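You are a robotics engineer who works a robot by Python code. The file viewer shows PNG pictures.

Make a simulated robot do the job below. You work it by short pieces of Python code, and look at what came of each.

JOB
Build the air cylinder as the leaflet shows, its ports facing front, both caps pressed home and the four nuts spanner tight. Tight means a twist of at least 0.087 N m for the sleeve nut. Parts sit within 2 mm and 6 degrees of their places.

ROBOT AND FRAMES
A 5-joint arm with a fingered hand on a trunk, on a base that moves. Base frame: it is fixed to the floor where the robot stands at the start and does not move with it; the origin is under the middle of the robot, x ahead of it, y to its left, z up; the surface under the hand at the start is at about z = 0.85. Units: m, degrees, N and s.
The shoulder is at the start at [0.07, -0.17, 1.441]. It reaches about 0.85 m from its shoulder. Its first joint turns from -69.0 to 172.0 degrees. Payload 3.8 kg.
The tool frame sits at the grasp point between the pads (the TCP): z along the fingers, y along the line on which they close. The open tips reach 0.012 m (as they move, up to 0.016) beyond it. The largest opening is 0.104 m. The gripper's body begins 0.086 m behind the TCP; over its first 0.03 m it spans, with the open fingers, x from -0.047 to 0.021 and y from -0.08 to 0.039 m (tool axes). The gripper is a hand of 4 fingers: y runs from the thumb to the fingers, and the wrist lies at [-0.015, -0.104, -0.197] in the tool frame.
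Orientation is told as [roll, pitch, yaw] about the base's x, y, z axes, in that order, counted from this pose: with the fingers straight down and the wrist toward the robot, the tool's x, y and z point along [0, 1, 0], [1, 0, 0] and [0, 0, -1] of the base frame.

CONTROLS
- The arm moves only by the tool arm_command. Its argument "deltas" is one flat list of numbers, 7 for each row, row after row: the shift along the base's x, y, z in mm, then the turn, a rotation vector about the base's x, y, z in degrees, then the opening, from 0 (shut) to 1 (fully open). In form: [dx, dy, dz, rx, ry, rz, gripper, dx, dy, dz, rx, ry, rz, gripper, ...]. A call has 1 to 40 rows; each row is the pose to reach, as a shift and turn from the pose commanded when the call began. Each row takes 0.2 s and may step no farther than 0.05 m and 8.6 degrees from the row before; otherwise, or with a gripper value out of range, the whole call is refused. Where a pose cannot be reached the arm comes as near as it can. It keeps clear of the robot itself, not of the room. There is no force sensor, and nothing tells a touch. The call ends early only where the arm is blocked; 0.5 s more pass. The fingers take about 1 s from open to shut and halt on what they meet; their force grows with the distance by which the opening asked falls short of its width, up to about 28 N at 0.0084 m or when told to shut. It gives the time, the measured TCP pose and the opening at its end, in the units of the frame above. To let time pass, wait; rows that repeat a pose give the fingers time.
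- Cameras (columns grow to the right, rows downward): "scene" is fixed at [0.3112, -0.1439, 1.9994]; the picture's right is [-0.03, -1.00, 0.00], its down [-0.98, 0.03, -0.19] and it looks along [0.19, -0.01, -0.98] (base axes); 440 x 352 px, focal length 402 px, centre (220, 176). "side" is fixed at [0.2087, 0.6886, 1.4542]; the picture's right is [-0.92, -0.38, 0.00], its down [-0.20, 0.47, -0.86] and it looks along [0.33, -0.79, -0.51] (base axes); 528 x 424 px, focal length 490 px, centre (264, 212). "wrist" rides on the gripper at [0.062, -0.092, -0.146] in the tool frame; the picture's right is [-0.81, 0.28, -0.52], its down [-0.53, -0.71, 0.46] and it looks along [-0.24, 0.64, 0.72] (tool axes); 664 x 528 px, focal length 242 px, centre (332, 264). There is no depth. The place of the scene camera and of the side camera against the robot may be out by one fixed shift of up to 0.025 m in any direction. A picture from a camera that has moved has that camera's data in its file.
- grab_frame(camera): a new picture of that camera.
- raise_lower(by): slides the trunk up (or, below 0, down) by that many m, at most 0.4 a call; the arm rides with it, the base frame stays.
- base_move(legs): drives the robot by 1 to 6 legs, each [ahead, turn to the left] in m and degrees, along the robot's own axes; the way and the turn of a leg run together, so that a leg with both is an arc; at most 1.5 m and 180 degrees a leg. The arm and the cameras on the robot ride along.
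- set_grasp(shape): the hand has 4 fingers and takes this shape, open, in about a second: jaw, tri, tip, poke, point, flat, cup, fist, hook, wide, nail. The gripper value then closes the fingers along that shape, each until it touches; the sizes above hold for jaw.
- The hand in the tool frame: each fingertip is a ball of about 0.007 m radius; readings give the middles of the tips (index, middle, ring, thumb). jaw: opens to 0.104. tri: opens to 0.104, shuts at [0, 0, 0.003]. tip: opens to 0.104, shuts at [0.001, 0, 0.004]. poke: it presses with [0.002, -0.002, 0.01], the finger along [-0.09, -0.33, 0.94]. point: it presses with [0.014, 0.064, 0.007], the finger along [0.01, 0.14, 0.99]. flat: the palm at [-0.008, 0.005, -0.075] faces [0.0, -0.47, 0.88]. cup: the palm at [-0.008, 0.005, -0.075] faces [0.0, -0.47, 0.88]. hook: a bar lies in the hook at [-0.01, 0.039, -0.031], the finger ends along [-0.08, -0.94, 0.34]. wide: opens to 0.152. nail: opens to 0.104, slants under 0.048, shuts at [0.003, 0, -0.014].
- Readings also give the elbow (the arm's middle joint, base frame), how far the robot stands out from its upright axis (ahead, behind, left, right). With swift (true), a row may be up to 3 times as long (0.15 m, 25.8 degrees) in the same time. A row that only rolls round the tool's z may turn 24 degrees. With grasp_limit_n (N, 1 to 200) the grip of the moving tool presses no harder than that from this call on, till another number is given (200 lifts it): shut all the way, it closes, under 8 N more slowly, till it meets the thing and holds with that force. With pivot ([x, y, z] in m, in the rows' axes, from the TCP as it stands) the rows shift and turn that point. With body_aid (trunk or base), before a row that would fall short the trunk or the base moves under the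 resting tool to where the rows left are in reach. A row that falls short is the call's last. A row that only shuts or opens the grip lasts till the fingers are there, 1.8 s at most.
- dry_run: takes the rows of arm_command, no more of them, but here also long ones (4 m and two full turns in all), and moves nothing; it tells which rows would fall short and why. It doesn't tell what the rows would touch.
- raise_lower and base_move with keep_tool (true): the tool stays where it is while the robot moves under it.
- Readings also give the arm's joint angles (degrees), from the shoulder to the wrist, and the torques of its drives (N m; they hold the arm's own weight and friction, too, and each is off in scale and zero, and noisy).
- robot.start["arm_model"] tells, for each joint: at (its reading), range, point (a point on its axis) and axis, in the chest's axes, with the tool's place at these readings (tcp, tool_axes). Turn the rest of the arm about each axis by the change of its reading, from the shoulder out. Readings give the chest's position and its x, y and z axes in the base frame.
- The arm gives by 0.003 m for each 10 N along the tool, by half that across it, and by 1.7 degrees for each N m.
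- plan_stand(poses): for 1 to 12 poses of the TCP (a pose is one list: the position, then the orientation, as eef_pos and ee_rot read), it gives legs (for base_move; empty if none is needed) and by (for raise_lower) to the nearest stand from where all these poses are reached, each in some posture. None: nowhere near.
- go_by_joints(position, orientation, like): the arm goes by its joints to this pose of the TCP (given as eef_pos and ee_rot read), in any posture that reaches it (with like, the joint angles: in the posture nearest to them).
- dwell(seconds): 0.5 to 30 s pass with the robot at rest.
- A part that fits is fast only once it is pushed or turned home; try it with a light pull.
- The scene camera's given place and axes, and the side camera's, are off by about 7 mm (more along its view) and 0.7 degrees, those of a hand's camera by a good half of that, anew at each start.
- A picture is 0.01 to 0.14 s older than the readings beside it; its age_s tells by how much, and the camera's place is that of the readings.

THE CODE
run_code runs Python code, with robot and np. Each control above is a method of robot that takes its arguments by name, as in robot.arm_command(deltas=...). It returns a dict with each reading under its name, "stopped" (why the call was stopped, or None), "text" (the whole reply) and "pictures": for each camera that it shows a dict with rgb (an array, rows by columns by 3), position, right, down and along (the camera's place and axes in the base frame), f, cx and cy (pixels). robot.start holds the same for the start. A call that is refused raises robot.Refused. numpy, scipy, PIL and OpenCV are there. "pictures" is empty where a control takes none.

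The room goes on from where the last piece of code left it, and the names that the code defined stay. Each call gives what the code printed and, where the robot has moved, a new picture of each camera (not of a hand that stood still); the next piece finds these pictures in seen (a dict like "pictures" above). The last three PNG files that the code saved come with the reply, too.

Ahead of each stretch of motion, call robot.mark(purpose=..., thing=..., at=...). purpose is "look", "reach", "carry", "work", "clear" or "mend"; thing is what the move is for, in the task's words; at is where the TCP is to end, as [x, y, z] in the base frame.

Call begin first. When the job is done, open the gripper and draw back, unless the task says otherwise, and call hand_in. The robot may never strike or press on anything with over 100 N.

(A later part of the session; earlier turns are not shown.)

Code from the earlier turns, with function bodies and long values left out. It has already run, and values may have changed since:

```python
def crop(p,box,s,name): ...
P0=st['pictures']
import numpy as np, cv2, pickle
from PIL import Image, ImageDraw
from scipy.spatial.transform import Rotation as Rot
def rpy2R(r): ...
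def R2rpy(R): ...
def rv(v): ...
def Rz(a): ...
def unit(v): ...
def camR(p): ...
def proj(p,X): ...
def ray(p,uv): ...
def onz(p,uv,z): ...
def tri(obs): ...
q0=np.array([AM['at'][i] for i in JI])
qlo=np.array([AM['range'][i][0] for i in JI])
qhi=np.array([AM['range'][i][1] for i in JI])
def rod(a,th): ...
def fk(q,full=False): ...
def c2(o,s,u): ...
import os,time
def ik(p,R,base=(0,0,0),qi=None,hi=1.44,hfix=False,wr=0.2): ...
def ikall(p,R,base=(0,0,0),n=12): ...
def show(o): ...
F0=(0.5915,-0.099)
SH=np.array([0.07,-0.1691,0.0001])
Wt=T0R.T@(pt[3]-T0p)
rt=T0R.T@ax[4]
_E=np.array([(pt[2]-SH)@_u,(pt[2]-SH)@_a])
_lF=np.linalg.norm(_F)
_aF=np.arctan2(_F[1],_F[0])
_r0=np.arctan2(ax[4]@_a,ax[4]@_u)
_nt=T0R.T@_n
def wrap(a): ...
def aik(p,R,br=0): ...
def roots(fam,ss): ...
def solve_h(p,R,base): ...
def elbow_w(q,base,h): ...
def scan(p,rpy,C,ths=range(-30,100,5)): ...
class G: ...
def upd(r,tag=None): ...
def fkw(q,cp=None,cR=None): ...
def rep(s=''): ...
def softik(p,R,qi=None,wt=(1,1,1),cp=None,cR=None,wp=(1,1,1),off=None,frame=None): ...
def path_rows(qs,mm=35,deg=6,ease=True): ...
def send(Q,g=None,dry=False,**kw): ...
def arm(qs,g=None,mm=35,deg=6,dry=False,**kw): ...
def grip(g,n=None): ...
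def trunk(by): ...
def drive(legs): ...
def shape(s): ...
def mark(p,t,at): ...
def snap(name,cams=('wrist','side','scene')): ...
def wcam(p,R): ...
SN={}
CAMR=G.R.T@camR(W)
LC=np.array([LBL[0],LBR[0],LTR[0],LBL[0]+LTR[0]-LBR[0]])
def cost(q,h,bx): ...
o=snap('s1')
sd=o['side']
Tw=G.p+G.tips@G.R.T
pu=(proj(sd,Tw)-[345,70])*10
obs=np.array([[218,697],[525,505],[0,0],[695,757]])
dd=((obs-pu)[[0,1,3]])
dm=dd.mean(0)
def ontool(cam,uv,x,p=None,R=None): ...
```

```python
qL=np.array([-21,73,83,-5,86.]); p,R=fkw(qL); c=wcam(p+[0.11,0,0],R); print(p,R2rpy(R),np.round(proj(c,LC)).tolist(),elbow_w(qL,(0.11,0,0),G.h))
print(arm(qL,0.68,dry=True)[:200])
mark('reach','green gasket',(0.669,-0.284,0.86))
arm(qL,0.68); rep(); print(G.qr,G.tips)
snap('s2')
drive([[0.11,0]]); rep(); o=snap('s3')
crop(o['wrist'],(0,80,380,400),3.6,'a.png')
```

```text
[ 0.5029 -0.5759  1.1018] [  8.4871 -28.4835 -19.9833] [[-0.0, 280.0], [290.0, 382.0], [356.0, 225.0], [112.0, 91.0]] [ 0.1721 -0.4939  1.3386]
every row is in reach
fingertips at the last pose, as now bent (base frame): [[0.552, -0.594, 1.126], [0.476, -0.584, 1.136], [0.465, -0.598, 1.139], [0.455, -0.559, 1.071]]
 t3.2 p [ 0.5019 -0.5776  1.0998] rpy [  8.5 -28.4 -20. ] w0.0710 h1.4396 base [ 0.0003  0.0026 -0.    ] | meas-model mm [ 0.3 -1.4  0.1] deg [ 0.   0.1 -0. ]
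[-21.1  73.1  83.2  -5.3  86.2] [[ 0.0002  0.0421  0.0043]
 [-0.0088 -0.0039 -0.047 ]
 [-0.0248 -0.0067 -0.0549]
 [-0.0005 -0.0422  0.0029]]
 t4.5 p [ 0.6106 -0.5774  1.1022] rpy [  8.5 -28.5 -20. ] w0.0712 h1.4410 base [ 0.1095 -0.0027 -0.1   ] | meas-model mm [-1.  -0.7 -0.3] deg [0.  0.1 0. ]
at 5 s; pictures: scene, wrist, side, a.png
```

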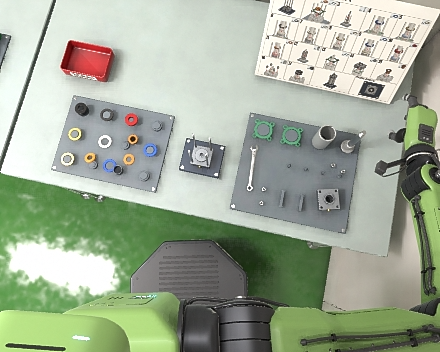

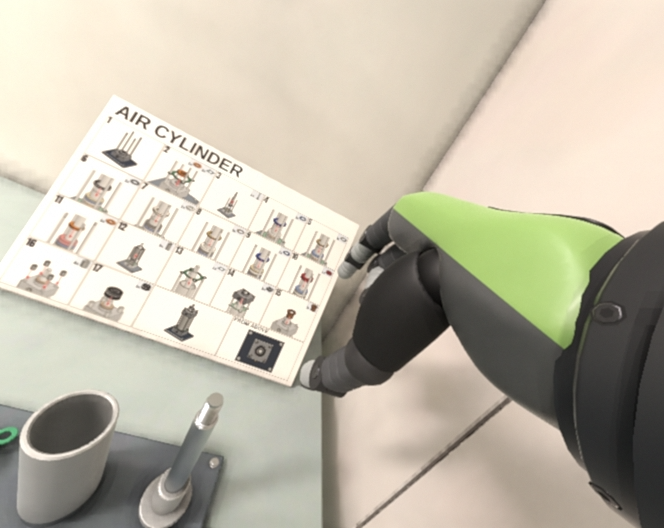

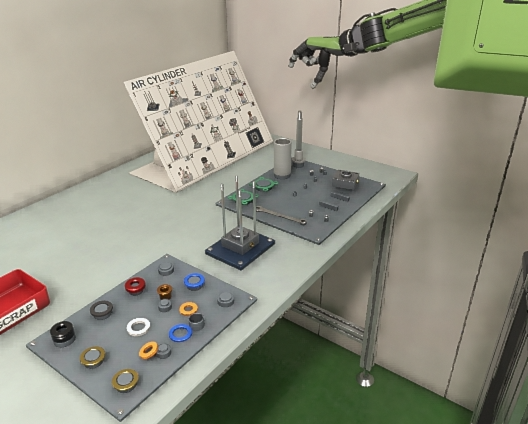

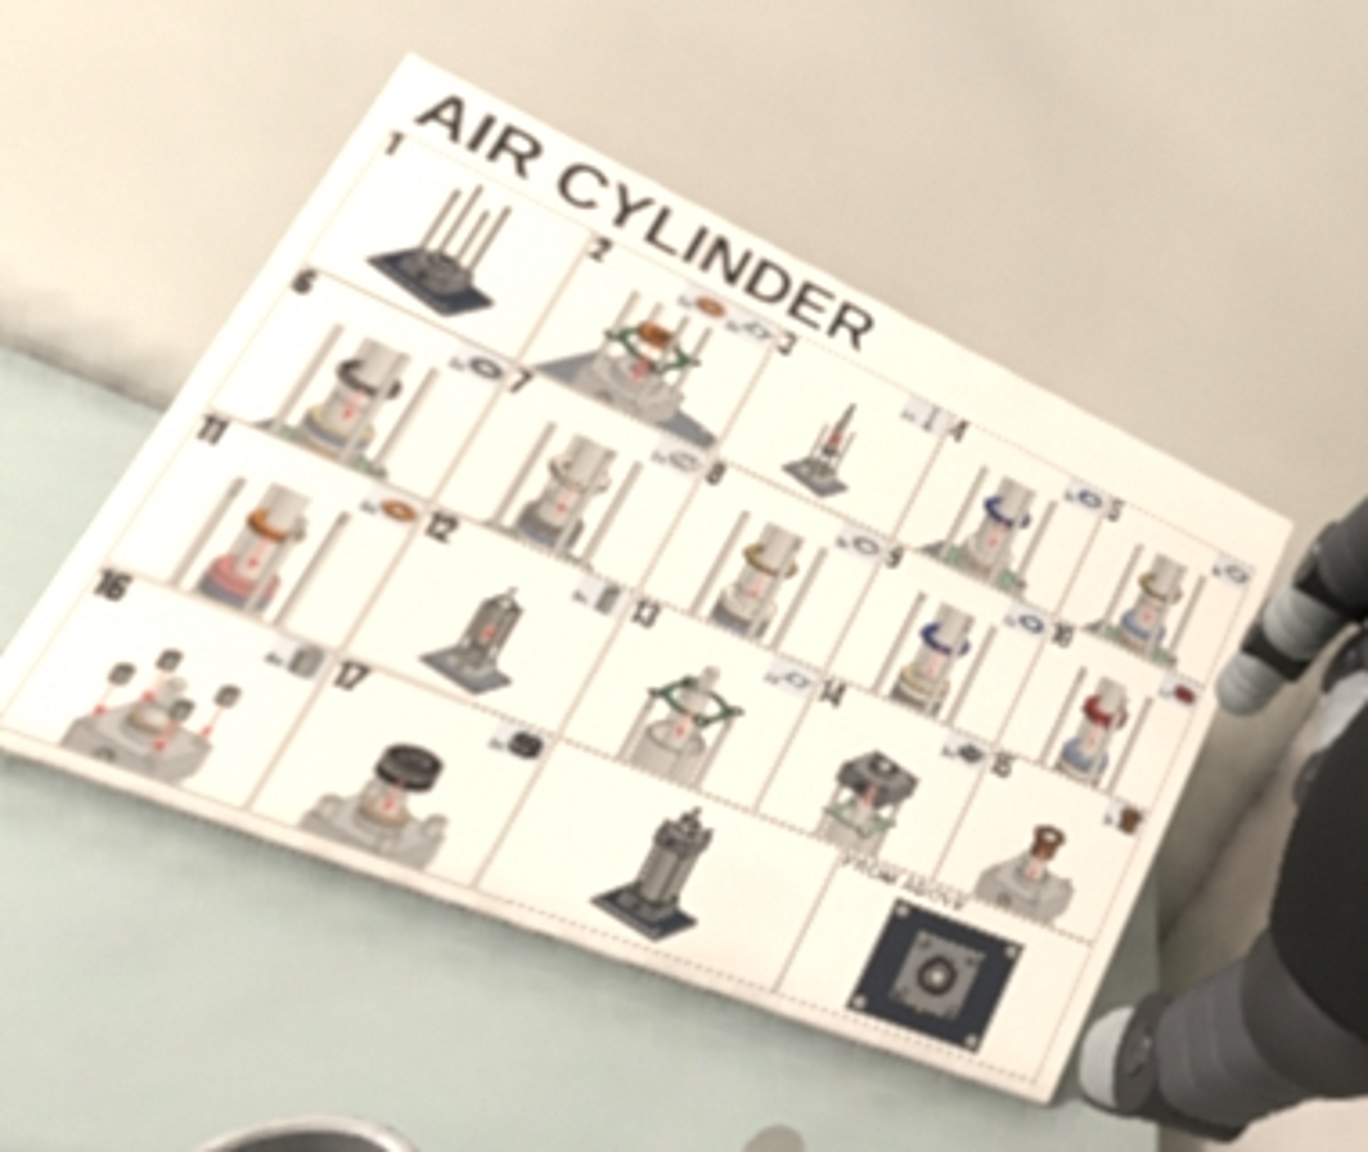

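```python
def avg(cam,n=6):
    ps=[robot.grab_frame(camera=cam)['pictures'][cam] for i in range(n)]
    a=np.mean([p['rgb'].astype(np.float32) for p in ps],0); p=dict(ps[0]); p['rgb']=a; return p,ps
wa,ps=avg('wrist',8); print(np.std(ps[0]['rgb'].astype(float)-ps[1]['rgb']),[p['position'] for p in ps[:3]])
def sharp(a,s=1.0,k=1.2): return np.clip(a+k*(a-cv2.GaussianBlur(a,(0,0),s)),0,255)
src=np.float32([c2((0,80),3.6,u) for u in [(411,52),(1292,523),(1047,1103),(-35,740)]])-0.5
H=cv2.getPerspectiveTransform(src,np.float32([(0,0),(2150,0),(2150,1550),(0,1550)]))
L=cv2.warpPerspective(sharp(wa['rgb']),H,(2150,1550),flags=cv2.INTER_LANCZOS4).clip(0,255).astype(np.uint8)
Image.fromarray(L[180:860]).resize((1600,506),Image.LANCZOS).save('a.png');Image.fromarray(L[840:]).resize((1600,528),Image.LANCZOS).save('b.png')
crop(sharp(wa['rgb']).astype(np.uint8),(0,380,250,528),6,'c.png')
```

```text
3.414600098493185 [array([ 0.4781, -0.4869,  1.1926]), array([ 0.4781, -0.4869,  1.1926]), array([ 0.4781, -0.4869,  1.1926])]
at 5 s; pictures: a.png, b.png, c.png
```

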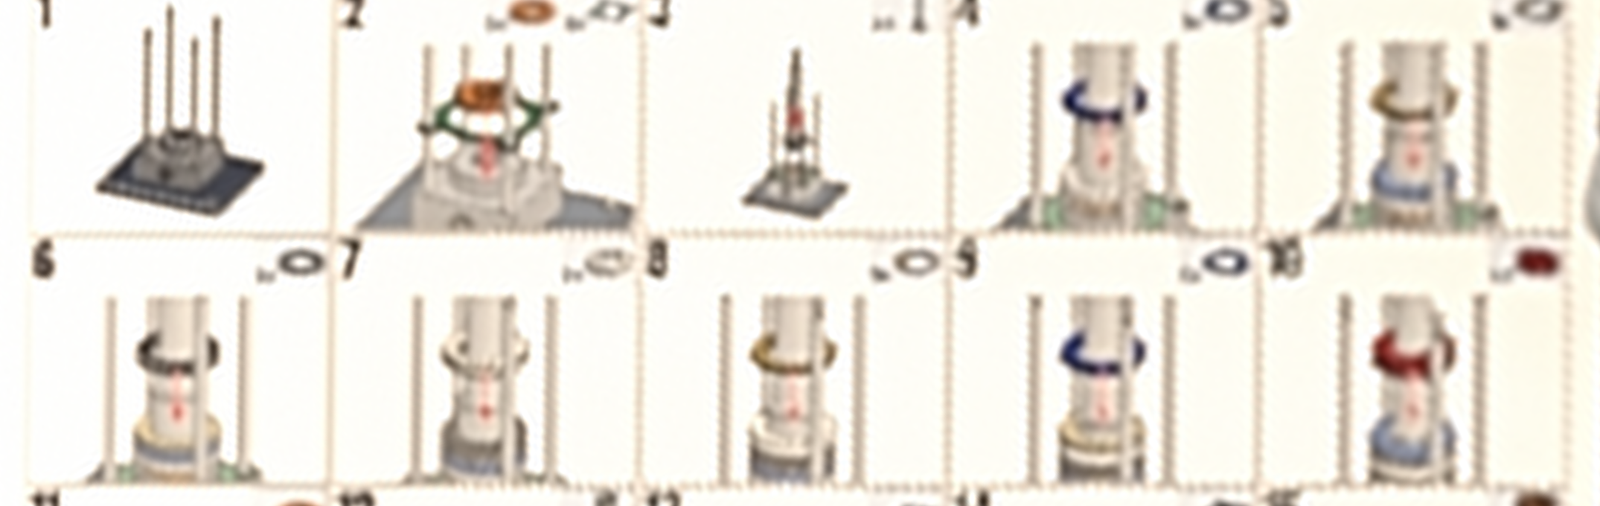

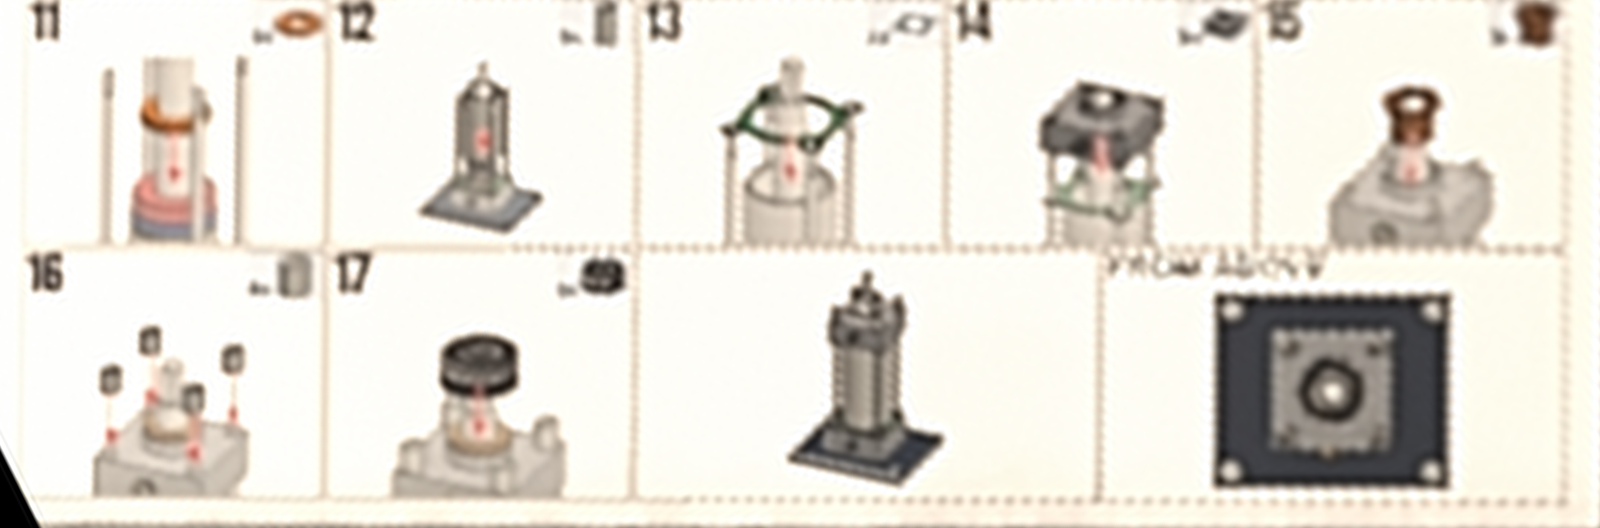

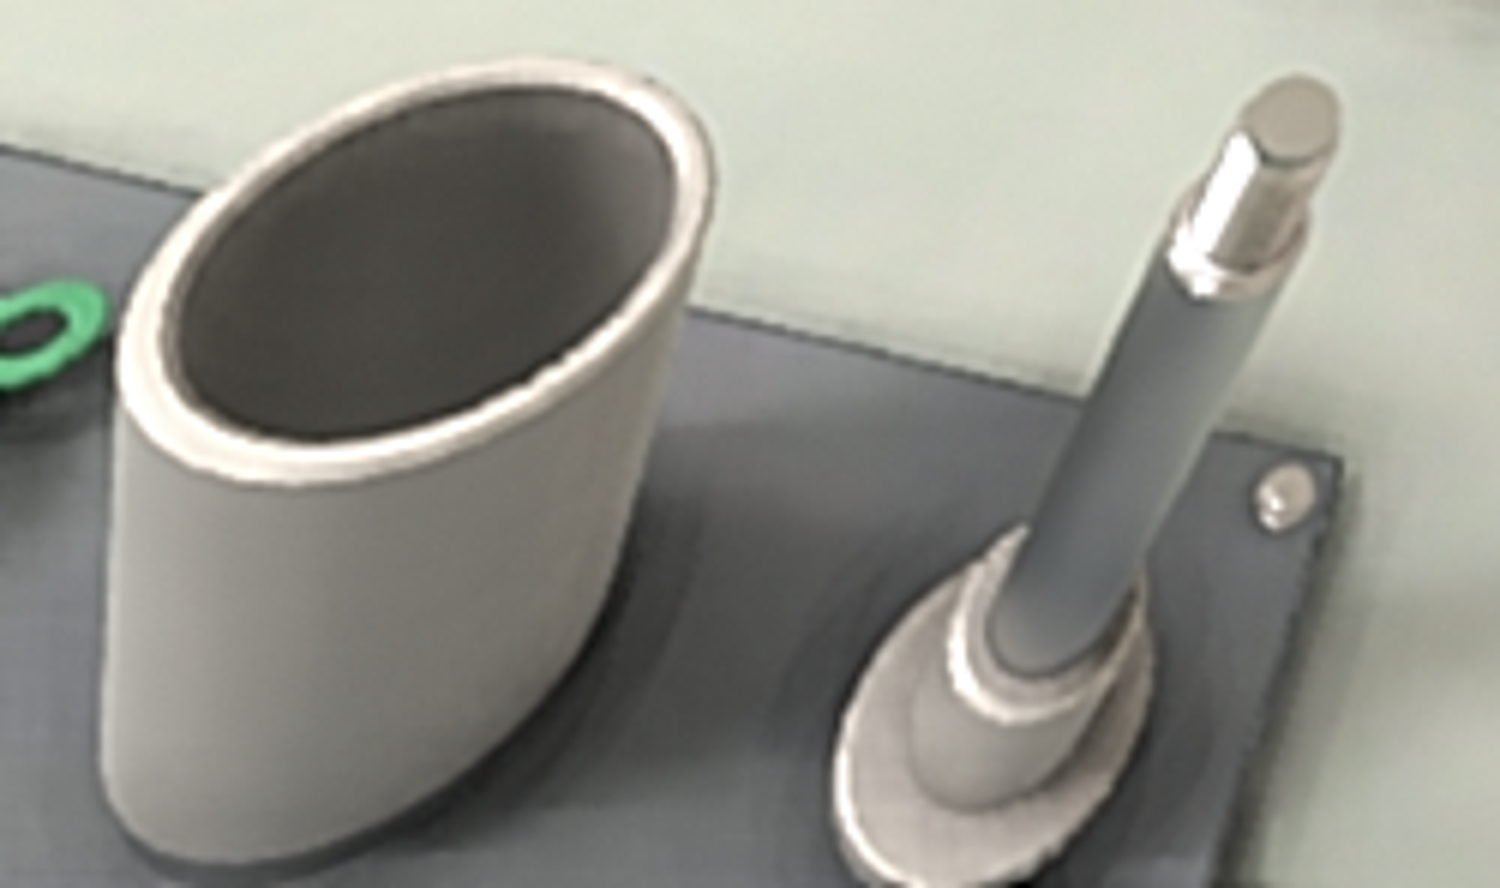

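```python
lib3=r'''
def snap(name,cams=('wrist','side','scene'),n=4):
    o={}
    for c in cams:
        ps=[robot.grab_frame(camera=c)['pictures'][c] for i in range(n)]
        p=dict(ps[-1]); p['rgb']=np.mean([x['rgb'].astype(np.float32) for x in ps],0).round().astype(np.uint8); o[c]=p
    o['p']=G.p.copy();o['R']=G.R.copy();o['tips']=G.tips.copy();o['q']=G.q.copy();o['cp']=G.cp.copy();o['cR']=G.cR.copy();o['w']=G.w
    SN[name]=o; pickle.dump(o,open('snap_%s.pkl'%name,'wb')); return o
def basenow(): return np.array([G.cp[0],G.cp[1],np.degrees(np.arctan2(G.cR[1,0],G.cR[0,0]))])
def near_h(p,R,base=None,qn=None):
    base=basenow() if base is None else base; qn=G.q if qn is None else qn
    o=solve_h(p,R,base)
    if not o: return None,None
    return min(o,key=lambda x:np.abs(x[1]-qn).sum())
'''
exec(lib3); open('lib3.py','w').write(lib3)
snap('s3',n=8)
for k,o in SN.items(): print(k,o['R'].T@(o['wrist']['position']-o['p']),np.degrees(Rot.from_matrix(CAMR.T@o['R'].T@camR(o['wrist'])).as_rotvec()))
for th in (20,22,24):
    b=(0.11,0,th)
    print(th,near_h((0.669,-0.284,0.858),rpy2R([-30,0,76]),b),near_h((*F0,1.02),rpy2R([-30,0,76]),b))
h,qg=near_h((0.669,-0.284,0.858),rpy2R([-30,0,76]),(0.11,0,21))
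Q=path_rows([qg]); print(np.array([np.r_[fkw(q)[0],R2rpy(fkw(q)[1])] for q in Q])[::3])
```

```text
s0 [ 0.0621 -0.0925 -0.145 ] [0. 0. 0.]
s1 [ 0.0621 -0.0926 -0.145 ] [-0.001   0.0114 -0.0006]
s2 [ 0.064  -0.0925 -0.1459] [-0.1311 -0.0223  0.1182]
s3 [ 0.062  -0.0935 -0.1461] [-0.1627 -0.1487  0.144 ]
20 (np.float64(1.2521549283767281), array([-45.4399,  92.004 ,  98.3213,   7.6837,  32.3377])) (np.float64(1.2971584316450884), array([-38.4188, 114.7483, 140.3547, -32.6895,  56.0703]))
22 (None, None) (np.float64(1.319350339067321), array([-40.771 , 107.9789, 139.2167, -33.8464,  50.3409]))
24 (None, None) (np.float64(1.3406863421426187), array([-42.6076, 101.1969, 137.759 , -34.2989,  44.713 ]))
Traceback (most recent call last):
  File "code17", line 24, in <module>
    Q=path_rows([qg]); print(np.array([np.r_[fkw(q)[0],R2rpy(fkw(q)[1])] for q in Q])[::3])
ValueError: setting an array element with a sequence. The requested array has an inhomogeneous shape after 1 dimensions. The detected shape was (2,) + inhomogeneous part.
at 5 s; pictures: none, as the robot has not moved
```

```python
lib4=r'''
def _q1fam(q1,d,r,Rt):
    z=0*q1; u0=np.stack([np.sin(q1),z,-np.cos(q1)],1); a=np.stack([np.cos(q1),z,np.sin(q1)],1); Y=np.array([0,1.,0])
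    q2=np.arctan2(-r[1],u0@r); q2=(q2+np.radians(28))%np.pi-np.radians(28)
    with np.errstate(all='ignore'):
        L1=-d[1]/np.sin(q2); g=np.arccos((L1-_E[0])/_lF)
    L2=_E[1]+_lF*np.sin(g); u=np.cos(q2)[:,None]*u0-np.sin(q2)[:,None]*Y; n=-(np.sin(q2)[:,None]*u0+np.cos(q2)[:,None]*Y)
    Wp=L1[:,None]*u+L2[:,None]*a; q4=q0[2]+np.degrees(g-_aF)
    q6=q0[3]+np.degrees(np.arctan2(a@r,u@r)-_r0)-(q4-q0[2]); nn=Rt@_nt
    q7=q0[4]+np.degrees(np.arctan2(np.cross(n,nn)@r,n@nn))
    q=np.stack([np.degrees(q1),np.degrees(q2),q4,wrap(q6),wrap(q7)],1)
    return q,Wp[:,0]-d[0],d[2]-Wp[:,2]
def solve_h(p,R,base,hmin=0.9):
    Rb=Rz(base[2]); pb=Rb.T@(np.array(p,float)-[base[0],base[1],0]); Rt=Rb.T@R
    out=[o for o in roots(lambda s:(pb-s[:,None]*[0,0,1.],Rt),np.arange(hmin,1.49,0.004)) if o[1][0]<100]
    d=pb+Rt@Wt-SH; r=Rt@rt; ss=np.radians(np.arange(-66,100,0.1)); q,e,h=_q1fam(ss,d,r,Rt)
    for i in np.where((e[:-1]*e[1:]<=0)&(np.abs(e[:-1]-e[1:])<0.05))[0]:
        w=e[i]/(e[i]-e[i+1]); qq=q[i]+w*(q[i+1]-q[i]); hh=h[i]+w*(h[i+1]-h[i])
        if np.all(qq>=qlo) and np.all(qq<=qhi) and hmin<hh<1.487:
            out=[o for o in out if np.abs(o[1]-qq).max()>4]+[(hh,qq)]
    res=[]
    for h,q in out:
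        x,e=ik(p,R,base,q,h)
        if e<1e-4: res.append((x[5],x[:5]))
    return res
'''
exec(lib4); open('lib4.py','w').write(lib4)
for th in (20,22,24,26):
    b=(0.11,0,th)
    print(th,near_h((0.669,-0.284,0.858),rpy2R([-30,0,76]),b),near_h((*F0,1.02),rpy2R([-30,0,76]),b))
h,qg=near_h((0.669,-0.284,0.858),rpy2R([-30,0,76]),(0.11,0,24))
Q=path_rows([qg]); print(np.array([np.r_[fkw(q)[0],R2rpy(fkw(q)[1])] for q in Q])[::3])
```

```text
20 (np.float64(1.2520834418246132), array([-45.4371,  92.0016,  98.3427,   7.6739,  32.3497])) (np.float64(1.2970624220824958), array([-38.4081, 114.7549, 140.3661, -32.6885,  56.0934]))
22 (np.float64(1.269496072737584), array([-46.0556,  88.3284,  96.3197,   8.2992,  30.0266])) (np.float64(1.3192473930243636), array([-40.7615, 107.9898, 139.2309, -33.8489,  50.3676]))
24 (np.float64(1.2861601972183108), array([-46.5007,  84.7608,  94.1459,   9.1197,  27.8401])) (np.float64(1.3405756721753823), array([-42.5995, 101.2115, 137.7761, -34.3051,  44.7429]))
26 (np.float64(1.3022017601826732), array([-46.7861,  81.2971,  91.8185,  10.1186,  25.7811])) (np.float64(1.3617260382632268), array([-44.0234,  94.4411, 135.9779, -34.1443,  39.2109]))
[[  0.6089  -0.5744   1.0996   6.5624 -28.3253 -17.6407]
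 [  0.5887  -0.5579   1.0793  -6.2278 -24.5739  -1.0937]
 [  0.566   -0.5395   1.0588 -16.8004 -18.2708  15.2002]
 [  0.5418  -0.5195   1.0393 -24.2543 -10.7267  30.5498]
 [  0.516   -0.4971   1.021  -28.8944  -3.0711  45.6208]]
at 5 s; pictures: none, as the robot has not moved
```

```python
print(arm([qg,[-42.6,101.2,137.8,-34.3,44.7]],dry=True)[:150])
mark('reach','green gasket',(0.669,-0.284,0.86))
drive([[0,24]]); rep(); snap('s4')
h,qg=near_h((0.669,-0.284,0.858),rpy2R([-30,0,76]),qn=qg); print(h,qg)
arm(qg,0.66); rep(); print(G.qr,G.tips); o=snap('s5')
```

```text
every row is in reach
fingertips at the last pose, as now bent (base frame): [[0.538, -0.254, 1.116], [0.495, -0.279, 1.165], [0.501, -0.288, 1.18], [
 t6.3 p [ 0.806  -0.3206  1.0998] rpy [  8.4 -28.4   4.1] w0.0711 h1.4402 base [ 0.1083 -0.0036 24.2   ] | meas-model mm [ 0.1  0.2 -0.5] deg [-0.1  0.1 -0.1]
1.2884876442319853 [-46.5738  84.258   94.2014   8.9399  27.4666]
 t9.6 p [ 0.6694 -0.2844  1.0102] rpy [-30.1  -0.1  75.9] w0.0694 h1.4415 base [ 0.1083 -0.0036 24.1   ] | meas-model mm [ 0.4 -0.5 -0.7] deg [ 0.1 -0.1 -0.1]
[-46.4  84.1  94.3   8.7  27.4] [[ 0.0002  0.0421  0.0043]
 [-0.0088 -0.0039 -0.047 ]
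 [-0.0248 -0.0067 -0.0549]
 [ 0.0011 -0.0435  0.0031]]
at 10 s; pictures: scene, wrist, side
```

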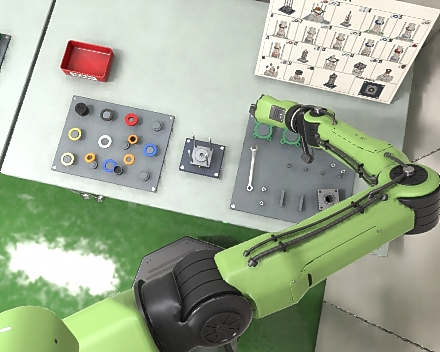

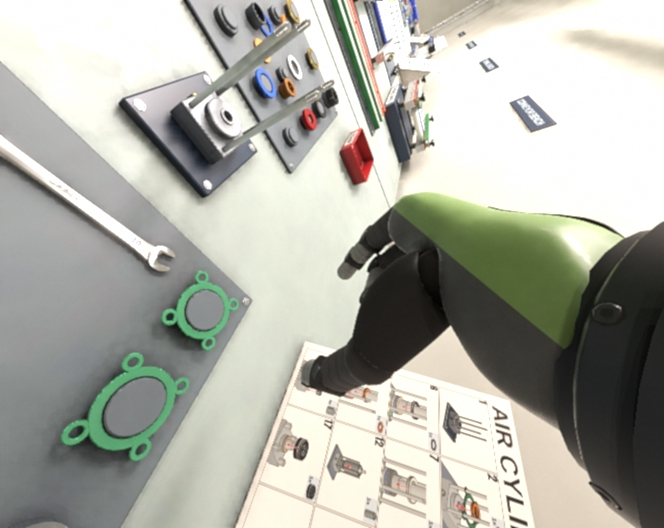

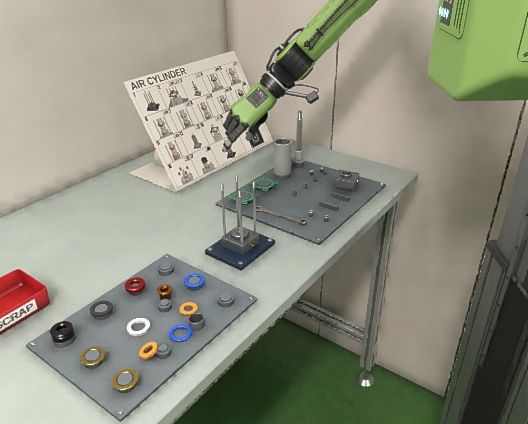

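```python
trunk(-0.09); rep(); o=snap('s6')
Image.fromarray(np.hstack([SN['s2']['wrist']['rgb'],SN['s4']['wrist']['rgb']])).save('a.png')
crop(SN['s5']['wrist'],(100,0,360,210),5,'b.png')
crop(o['wrist'],(120,200,400,440),5,'c.png')
```

```text
t11.2 p [ 0.6688 -0.283   0.9208] rpy [-30.1   0.   75.6] w0.0694 h1.3507 base [ 0.1083 -0.0036 24.1   ] | meas-model mm [0.4 0.3 0.5] deg [-0.  -0.1 -0.4]
at 11 s; pictures: scene, wrist, side, a.png, b.png, c.png
```

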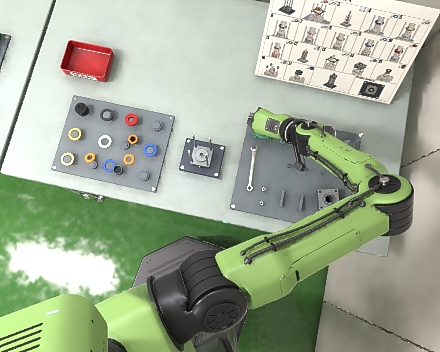

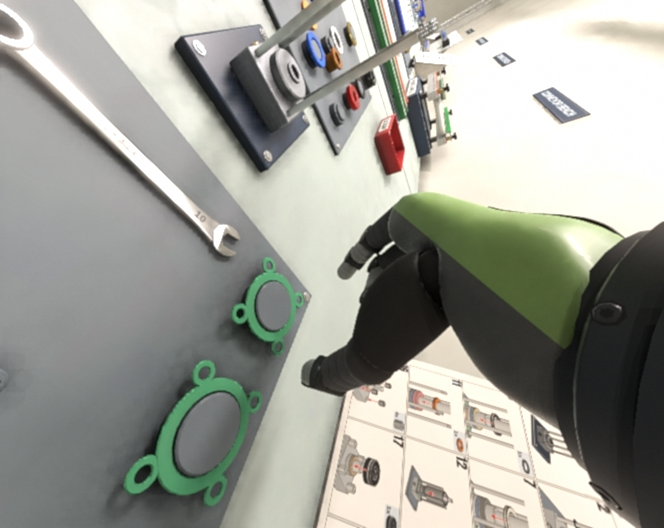

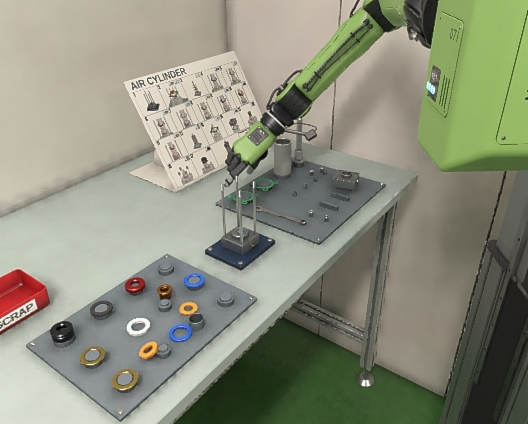

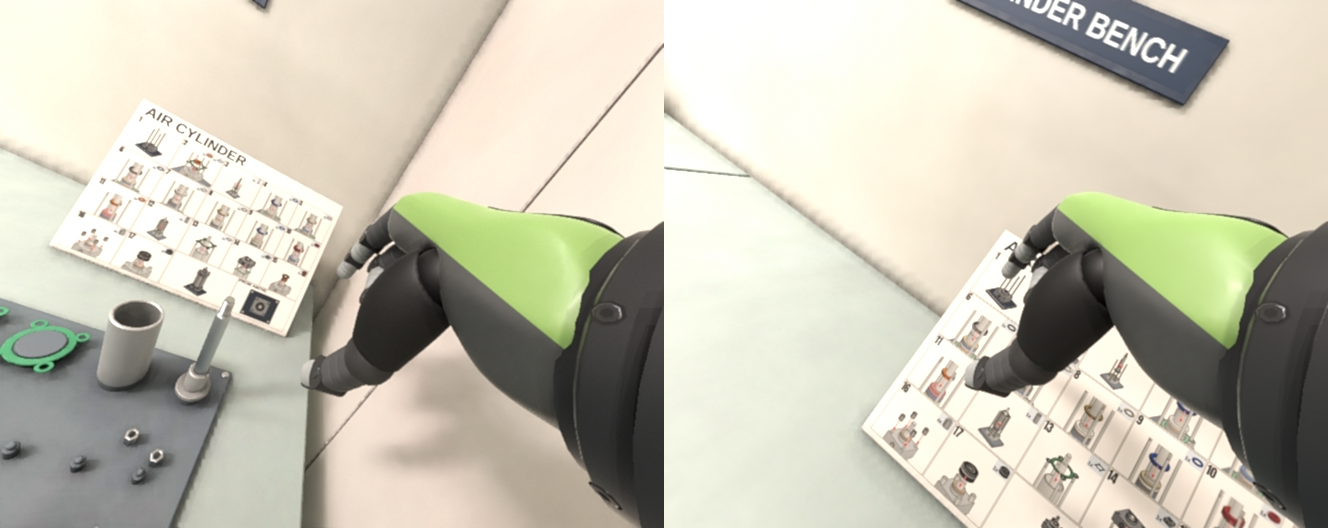

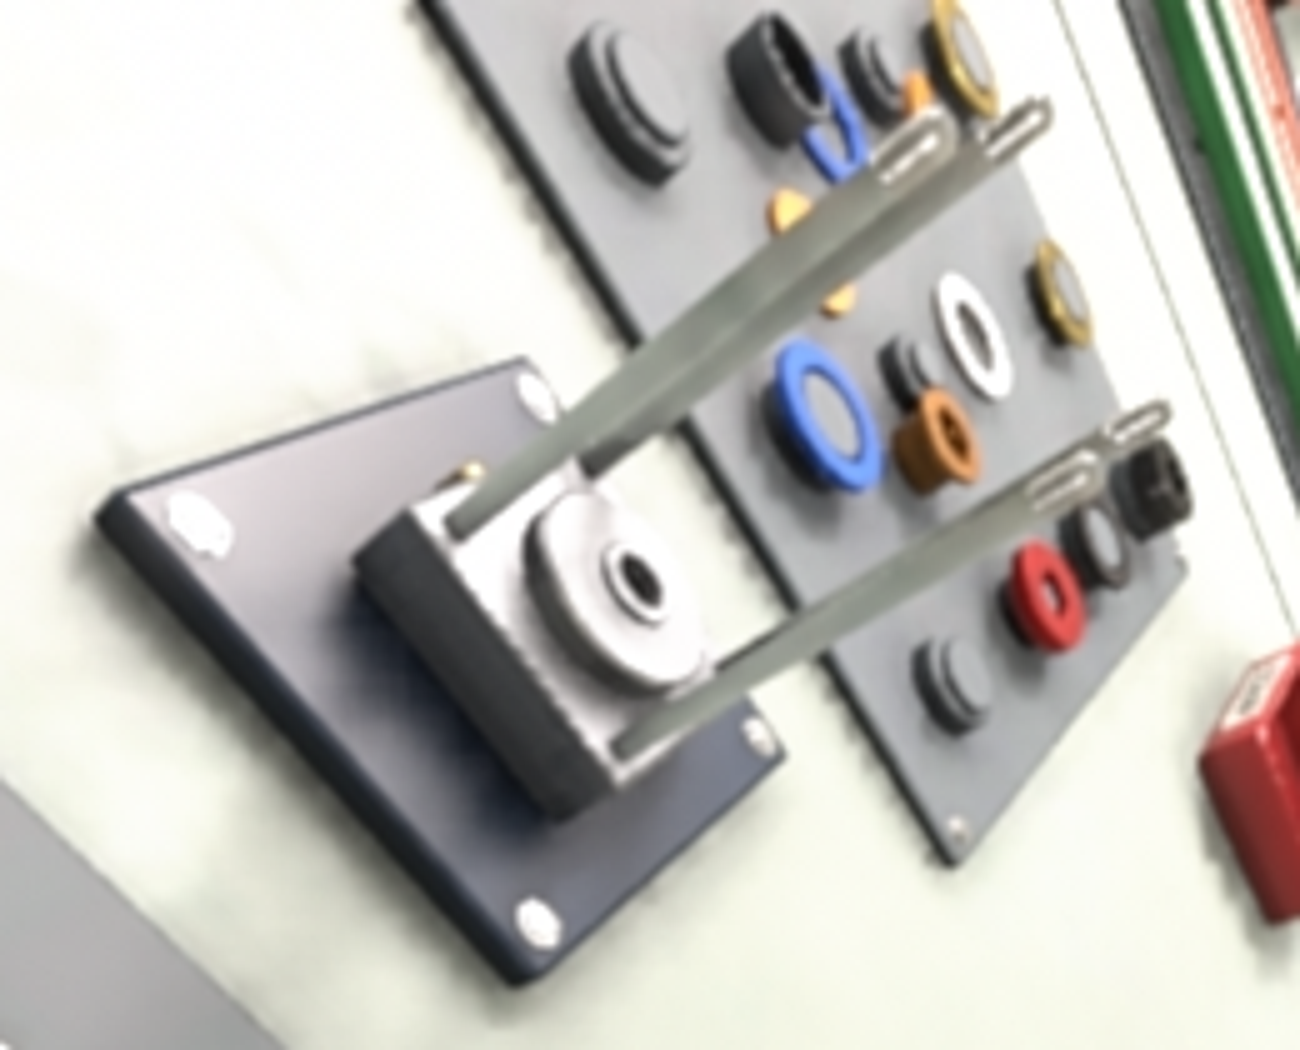

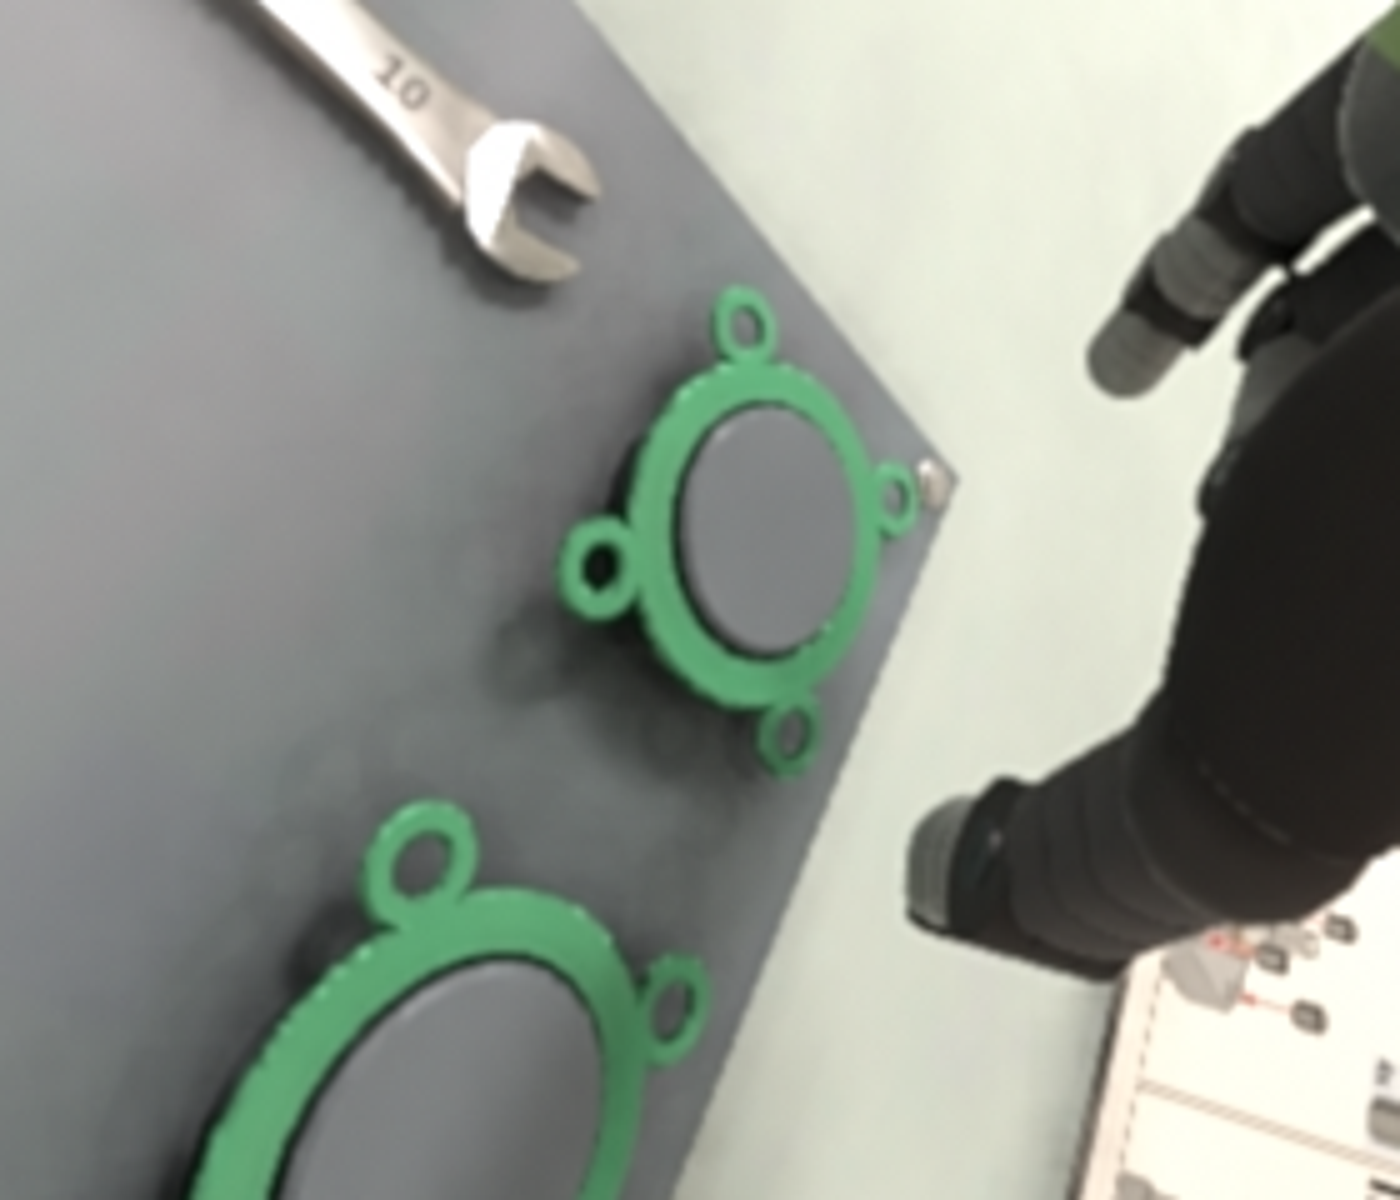

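```python
lib5=r'''
from scipy.ndimage import map_coordinates
MOUNTp=np.mean([o['R'].T@(o['wrist']['position']-o['p']) for o in SN.values()],0)
MOUNTR=Rot.from_matrix([o['R'].T@camR(o['wrist']) for o in SN.values()]).mean().as_matrix()
def rvm(v):
    v=np.radians(v); th=np.sqrt(v@v)
    return np.eye(3) if th<1e-12 else rod(v/th,th)
def toolread(o):
    if 'tr' not in o:
        R2=camR(o['wrist'])@MOUNTR.T; R=Rot.from_matrix([o['R'],R2]).mean().as_matrix()
        o['tr']=(0.5*(o['p']+o['wrist']['position']-R@MOUNTp),R)
    return o['tr']
def toolpose(P,v):
    p,R=toolread(SN[v]); d=P.get('v_'+v)
    if d is None: return p,R
    return p+d[:3]*1e-3,rvm(d[3:])@R
def getcam(P,v,c='wrist'):
    o=SN[v][c]
    if c=='wrist':
        p,R=toolpose(P,v); he=P['he']; pos=p+R@(MOUNTp+he[:3]*1e-3); M=R@rvm(he[3:])@MOUNTR
    else:
        d=P[c]; pos=P0[c]['position']+d[:3]*1e-3; M=rvm(d[3:])@camR(P0[c])
    return dict(position=pos,M=M,right=M[:,0],down=M[:,1],along=M[:,2],f=o['f'],cx=o['cx'],cy=o['cy'],rgb=o['rgb'],kind=c)
def camR(p):
    if 'M' in p: return p['M']
    M=np.array([p['right'],p['down'],p['along']]).T
    u,s,vt=np.linalg.svd(M); return u@vt
def lsq(P,free,fun,prior={},loss='soft_l1',nfev=12,cov=False):
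    sh=[np.shape(P[k]) for k in free]; sz=[int(np.prod(s)) for s in sh]; ix=np.r_[0,np.cumsum(sz)].astype(int)
    def un(x):
        Q=dict(P)
        for k,s,a,b in zip(free,sh,ix[:-1],ix[1:]): Q[k]=x[a:b].reshape(s) if s else float(x[a])
        return Q
    def f(x):
        Q=un(x); r=np.asarray(fun(Q))
        if loss: r=np.sign(r)*np.sqrt(2*np.log1p(r*r/2)) if loss=='cauchy' else np.sign(r)*np.sqrt(2*(np.sqrt(1+r*r)-1))
        return np.concatenate([r]+[np.ravel((Q[k]-np.asarray(prior[k][0]))/np.asarray(prior[k][1])) for k in free if k in prior])
    x=np.concatenate([np.ravel(P[k]).astype(float) for k in free]); r=f(x); lam=1e-4
    for it in range(nfev):
        J=np.stack([(f(x+1e-3*np.eye(len(x))[i])-r)/1e-3 for i in range(len(x))],1); A=J.T@J; g=J.T@r
        for t in range(8):
            d=-np.linalg.solve(A+lam*np.diag(np.diag(A))+1e-9*np.eye(len(x)),g); r2=f(x+d)
            if r2@r2<=r@r: break
            lam*=8
        else: break
        x=x+d; done=(r@r-r2@r2)<1e-4*(r@r); r=r2; lam/=8
        if done: break
    P.update(un(x)); sd=np.sqrt(np.diag(np.linalg.inv(A+1e-9*np.eye(len(x)))))
    return {k:sd[a:b] for k,a,b in zip(free,ix[:-1],ix[1:])}
'''
exec(lib5); open('lib5.py','w').write(lib5)
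print(MOUNTp)
OB=[]
def add(v,c,org,s,d):
    for k,u in d.items(): OB.append((v,c,k,c2(org,s,u)))
add('s0','wrist',(110,90),4.5,dict(g1FL=(521,85),g1FR=(625,182),g1BR=(705,160),g2FL=(702,258),g2FR=(797,351),capBL=(774,654),capBR=(911,741),capFR=(859,860),capFL=(705,770),nutA=(100,368),nutB=(254,318),nutC=(968,615),nutD=(1018,696),rtBL=(603,57),tube=(1083,265),spR=(117,220)))
add('s0','wrist',(0,0),1,dict(rtFL=(46,132),rtFR=(284,344)))
add('s0','wrist',(0,0),7,dict(fxFR=(583,525),fxBR=(1055,517),fxFL=(90,68)))
add('s0','wrist',(270,0),5,dict(lfBL=(50,458),lfTR=(1315,582),rod=(745,778)))
add('s5','wrist',(100,0),5,dict(fxFR=(198,522),fxBR=(538,922),fxBL=(758,735),fxFL=(535,395),ltBR=(957,828),tFR=(938,120),tFL=(1043,108),tBR=(1090,460),tBL=(1160,410),boss=(640,577),blueP=(832,412),white=(975,335),red=(1052,593),bush=(952,435),brassA=(1066,292)))
add('s5','wrist',(0,0),1,dict(g1FL=(202,277),g1FR=(169,316),g1BR=(209,343),g1BL=(234,303),g2FL=(132,361),g2FR=(75,432),g2BR=(139,450),g2BL=(182,385),rtBL=(246,301),lfBL=(304,342)))
add('s6','wrist',(120,200),5,dict(g1FL=(745,325),g1FR=(600,567),g1BR=(790,735),g1BL=(893,497),g2FL=(421,862),g2BL=(675,1008),rtBL=(932,483)))
add('s6','wrist',(0,0),1,dict(g2FR=(142,473),g2BR=(215,490),fxFR=(199,47),fxBR=(267,156),boss=(291,72)))
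add('s2','wrist',(0,0),1,dict(g2FR=(42,367),g2BR=(81,338),nutC=(132,436),nutD=(156,456),rtBR=(225,376),tube=(136,315),rod=(229,300),lfTL=(143,99),lfTR=(342,206),lfBR=(285,336),lfBL=(50,243)))
add('s3','wrist',(0,380),6,dict(rod=(1290,115),rtBR=(1285,495)))
add('s3','wrist',(0,80),3.6,dict(lfTL=(411,52),lfTR=(1292,523),lfBR=(1047,1103)))
add('s4','wrist',(-664,0),1,dict(lfTL=(1005,229),lfBL=(862,427)))
add('s0','scene',(40,85),7,dict(fxFL=(995,575),fxFR=(1232,627),fxBL=(1038,391),fxBR=(1273,441),tFL=(1043,462),tBL=(1071,345),tBR=(1187,370),tFR=(1163,485),boss=(1133,487),ltFL=(99,577),ltFR=(793,726),ltBR=(917,231),ltBL=(245,94),blueP=(771,455),white=(454,395),red=(638,243),bush=(650,379),brassA=(243,344)))
add('s0','scene',(220,100),8,dict(rtFL=(104,849),rtFR=(985,1043),rtBL=(258,124),tube=(860,265),rod=(1150,258),nutA=(331,822),nutB=(350,713),nutC=(905,520),nutD=(985,572),capBL=(800,735),capBR=(928,727),capFR=(938,851),capFL=(812,859),g1BL=(298,165),g1BR=(420,192),g1FR=(395,310),g1FL=(275,287),g2BL=(520,214),g2BR=(645,240),g2FR=(622,356),g2FL=(498,331),spR=(237,705)))
add('s0','scene',(240,0),6,dict(lfBL=(90,447),lfBR=(900,625)))
add('s0','side',(195,100),7,dict(fxFL=(318,1138),fxFR=(523,980),fxBL=(105,1042),tFL=(313,637),tBL=(189,588),tBR=(290,532),tFR=(411,572),rtFL=(863,975),rtFR=(1308,587),rtBL=(172,716),tube=(614,288),rod=(733,75),nutA=(920,812),nutB=(813,778),nutC=(818,495),nutD=(886,478),g2FL=(493,625),g2FR=(566,576),g1FL=(346,718),g1BL=(250,686),spR=(757,851)))
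add('s0','side',(20,240),5.5,dict(ltFL=(551,946),ltFR=(1270,318),ltBR=(806,88),ltBL=(70,570),blueP=(959,221),white=(651,473),red=(633,243),bush=(794,268),brassA=(399,634)))
add('s0','side',(115,40),7,dict(lfTL=(62,293),lfTR=(832,75),lfBR=(1108,710),lfBL=(430,1065)))
P=dict(he=np.zeros(6),scene=np.zeros(6),side=np.zeros(6)); PR=dict(he=(0,[3,3,3,.4,.4,.4]),scene=(0,[15,15,15,.7,.7,.7]),side=(0,[15,15,15,.7,.7,.7]))
VS=['s0','s2','s3','s4','s5','s6']
for v in VS: P['v_'+v]=np.zeros(6);PR['v_'+v]=(0,[.5,.5,.5,.09,.09,.09])
names=sorted({o[2] for o in OB})
for k in names: P['x_'+k]=1e3*tri([(getcam(P,v,c),u) for v,c,kk,u in OB if kk==k])[0]
def fpt(Q):
    cs={vc:getcam(Q,*vc) for vc in {(o[0],o[1]) for o in OB}}
    r=[(proj(cs[v,c],Q['x_'+k]*1e-3)-u)/0.45 for v,c,k,u in OB]
    z=np.array([Q['x_'+k][2] for k in ('rtFL','rtFR','rtBL','rtBR','ltFL','ltFR','ltBL','ltBR')])
    return np.r_[np.ravel(r),(z-z.mean())/0.3]
t=time.time(); sd=lsq(P,list(P),fpt,PR); r=fpt(P)[:-8].reshape(-1,2)*.45; print(time.time()-t,np.sqrt((r**2).mean()))
print([(o[:3],np.round(e,1).tolist()) for o,e in zip(OB,r) if np.abs(e).max()>1.1])
for k in ('he','scene','side'): print(k,P[k],sd[k].round(2))
for k in names: print(k,P['x_'+k].round(1),end='; ')
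```

```text
[ 0.0624 -0.0926 -0.1459]
9.006187438964844 0.31891727936288744
[(('s0', 'wrist', 'rod'), [1.3, 0.5]), (('s5', 'wrist', 'boss'), [-1.7, 0.3]), (('s2', 'wrist', 'lfBL'), [-0.6, 2.0])]
he [ 0.2624  3.5472  5.7184 -0.5096  0.1388  0.339 ] [0.68 0.71 1.78 0.1  0.1  0.09]
scene [-12.4883  -2.5907  12.4014   0.264   -0.0082   0.0178] [4.27 4.2  2.67 0.19 0.21 0.11]
side [-10.087  -13.2371  -1.7029  -0.0096  -0.6183  -0.1005] [2.83 3.2  3.19 0.12 0.12 0.13]
blueP [603.7  54.6 874.1]; boss [578.1 -95.2 897.9]; brassA [659.8 276.4 872.3]; bush [637.3 103.4 879.6]; capBL [ 462.7 -428.7  889.3]; capBR [ 464.3 -474.2  887.9]; capFL [ 418.8 -429.6  888.1]; capFR [ 420.5 -475.1  886.5]; fxBL [630.4 -58.  865. ]; fxBR [ 605.9 -156.4  865.1]; fxFL [551.1 -38.4 865.2]; fxFR [ 526.8 -136.2  865.3]; g1BL [ 684.1 -263.   871.1]; g1BR [ 673.5 -307.8  870.6]; g1FL [ 639.4 -252.7  872. ]; g1FR [ 627.8 -296.9  872.7]; g2BL [ 663.3 -345.9  871.9]; g2BR [ 650.4 -389.7  872.6]; g2FL [ 618.3 -334.8  872.3]; g2FR [ 607.4 -378.4  871.9]; lfBL [ 839.  -264.9  856.9]; lfBR [ 728.8 -668.4  856.6]; lfTL [ 981.8 -303.1 1116.6]; lfTR [ 871.7 -704.8 1116.8]; ltBL [776.8 285.  860.9]; ltBR [704.4  -6.6 860.9]; ltFL [563.3 338.7 860.8]; ltFR [490.8  47.2 860.8]; nutA [ 438.6 -263.6  872.4]; nutB [ 477.9 -272.1  872.4]; nutC [ 541.5 -478.1  871.3]; nutD [ 522.5 -504.5  871.4]; red [697.4 109.8 877.5]; rod [ 595.4 -521.2 1018.3]; rtBL [ 705.9 -250.3  860.9]; rtBR [ 626.1 -562.   860.8]; rtFL [ 433.2 -182.4  860.9]; rtFR [ 355.1 -493.1  860.9]; spR [ 484.  -231.5  868. ]; tBL [ 605.6  -81.7 1010.4]; tBR [ 593.8 -123.7 1011. ]; tFL [ 562.3  -69.9 1010.3]; tFR [ 550.7 -113.7 1010.8]; tube [ 612.5 -443.8  959.7]; white [636.2 189.6 865.6];
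at 11 s; pictures: none, as the robot has not moved
```

```python
lib6=r'''
def view(cam,box,s,curves=(),pts=(),name=None,sh=0.0,gain=1.0):
    a=cam['rgb'].astype(np.float32)
    if sh: a=a+sh*(a-cv2.GaussianBlur(a,(0,0),1.0))
    if gain!=1.0: a=255*(np.clip(a,0,255)/255)**(1/gain)
    box=[int(round(b)) for b in box]
    im=Image.fromarray(np.clip(a,0,255).astype(np.uint8)).crop(box); im=im.resize((int(im.width*s),int(im.height*s)),Image.BICUBIC); d=ImageDraw.Draw(im)
    for c in curves:
        col=(255,0,255)
        if isinstance(c,tuple): c,col=c
        u=(proj(cam,c)-box[:2])*s; d.line([tuple(x) for x in u],fill=col,width=1)
    for c in pts:
        col=(255,0,0)
        if isinstance(c,tuple): c,col=c
        for x in np.atleast_2d(c):
            u=((proj(cam,x) if len(x)==3 else x)-box[:2])*s; d.ellipse([u[0]-1.5,u[1]-1.5,u[0]+1.5,u[1]+1.5],fill=col)
    if name: im.save(name)
    return im
def around(cam,X,hw,hh=None):
    u=proj(cam,X); hh=hh or hw; return (u[0]-hw,u[1]-hh,u[0]+hw,u[1]+hh)
def tile(ims,name,cols=None):
    cols=cols or len(ims); w=max(i.width for i in ims); h=max(i.height for i in ims); rows=-(-len(ims)//cols)
    T=Image.new('RGB',(w*cols,h*rows))
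    for k,i in enumerate(ims): T.paste(i,((k%cols)*w,(k//cols)*h))
    T.save(name)
def circ(c,r,n=48,nrm=None):
    a=np.linspace(0,2*np.pi,n+1); e1,e2=np.array([1.,0,0]),np.array([0,1.,0])
    if nrm is not None:
        nrm=unit(nrm); e1=unit(np.cross([0,1,0] if abs(nrm[1])<0.9 else [1,0,0],nrm)); e2=np.cross(nrm,e1)
    return np.array(c,float)+r*(np.cos(a)[:,None]*e1+np.sin(a)[:,None]*e2)
def ball(cam,c,r): return circ(c,r,32,np.array(c)-cam['position'])
def tipsw(v):
    p,R=toolpose(P,v); return p+SN[v]['tips']@R.T
'''
exec(lib6); open('lib6.py','w').write(lib6)
P['v_s1']=P['v_s0'].copy()
ims=[]
for j in (0,3):
  for v in ('s1','s2','s3','s6'):
    c=getcam(P,v); T=tipsw(v); ims.append(view(c,around(c,T[j],22),8,[ball(c,T[j],.007)],[T[j]],gain=1.4))
tile(ims,'a.png',4)
ims=[]
for v,cn in (('s1','side'),('s2','side'),('s3','side'),('s5','side'),('s6','side'),('s2','scene'),('s3','scene'),('s4','scene')):
    c=getcam(P,v,cn); T=tipsw(v); ims.append(view(c,around(c,(T[0]+T[3])/2,32),5.5,[ball(c,t,.007) for t in T[[0,1,3]]]))
tile(ims,'b.png',4)
```

```text
at 11 s; pictures: a.png, b.png
```

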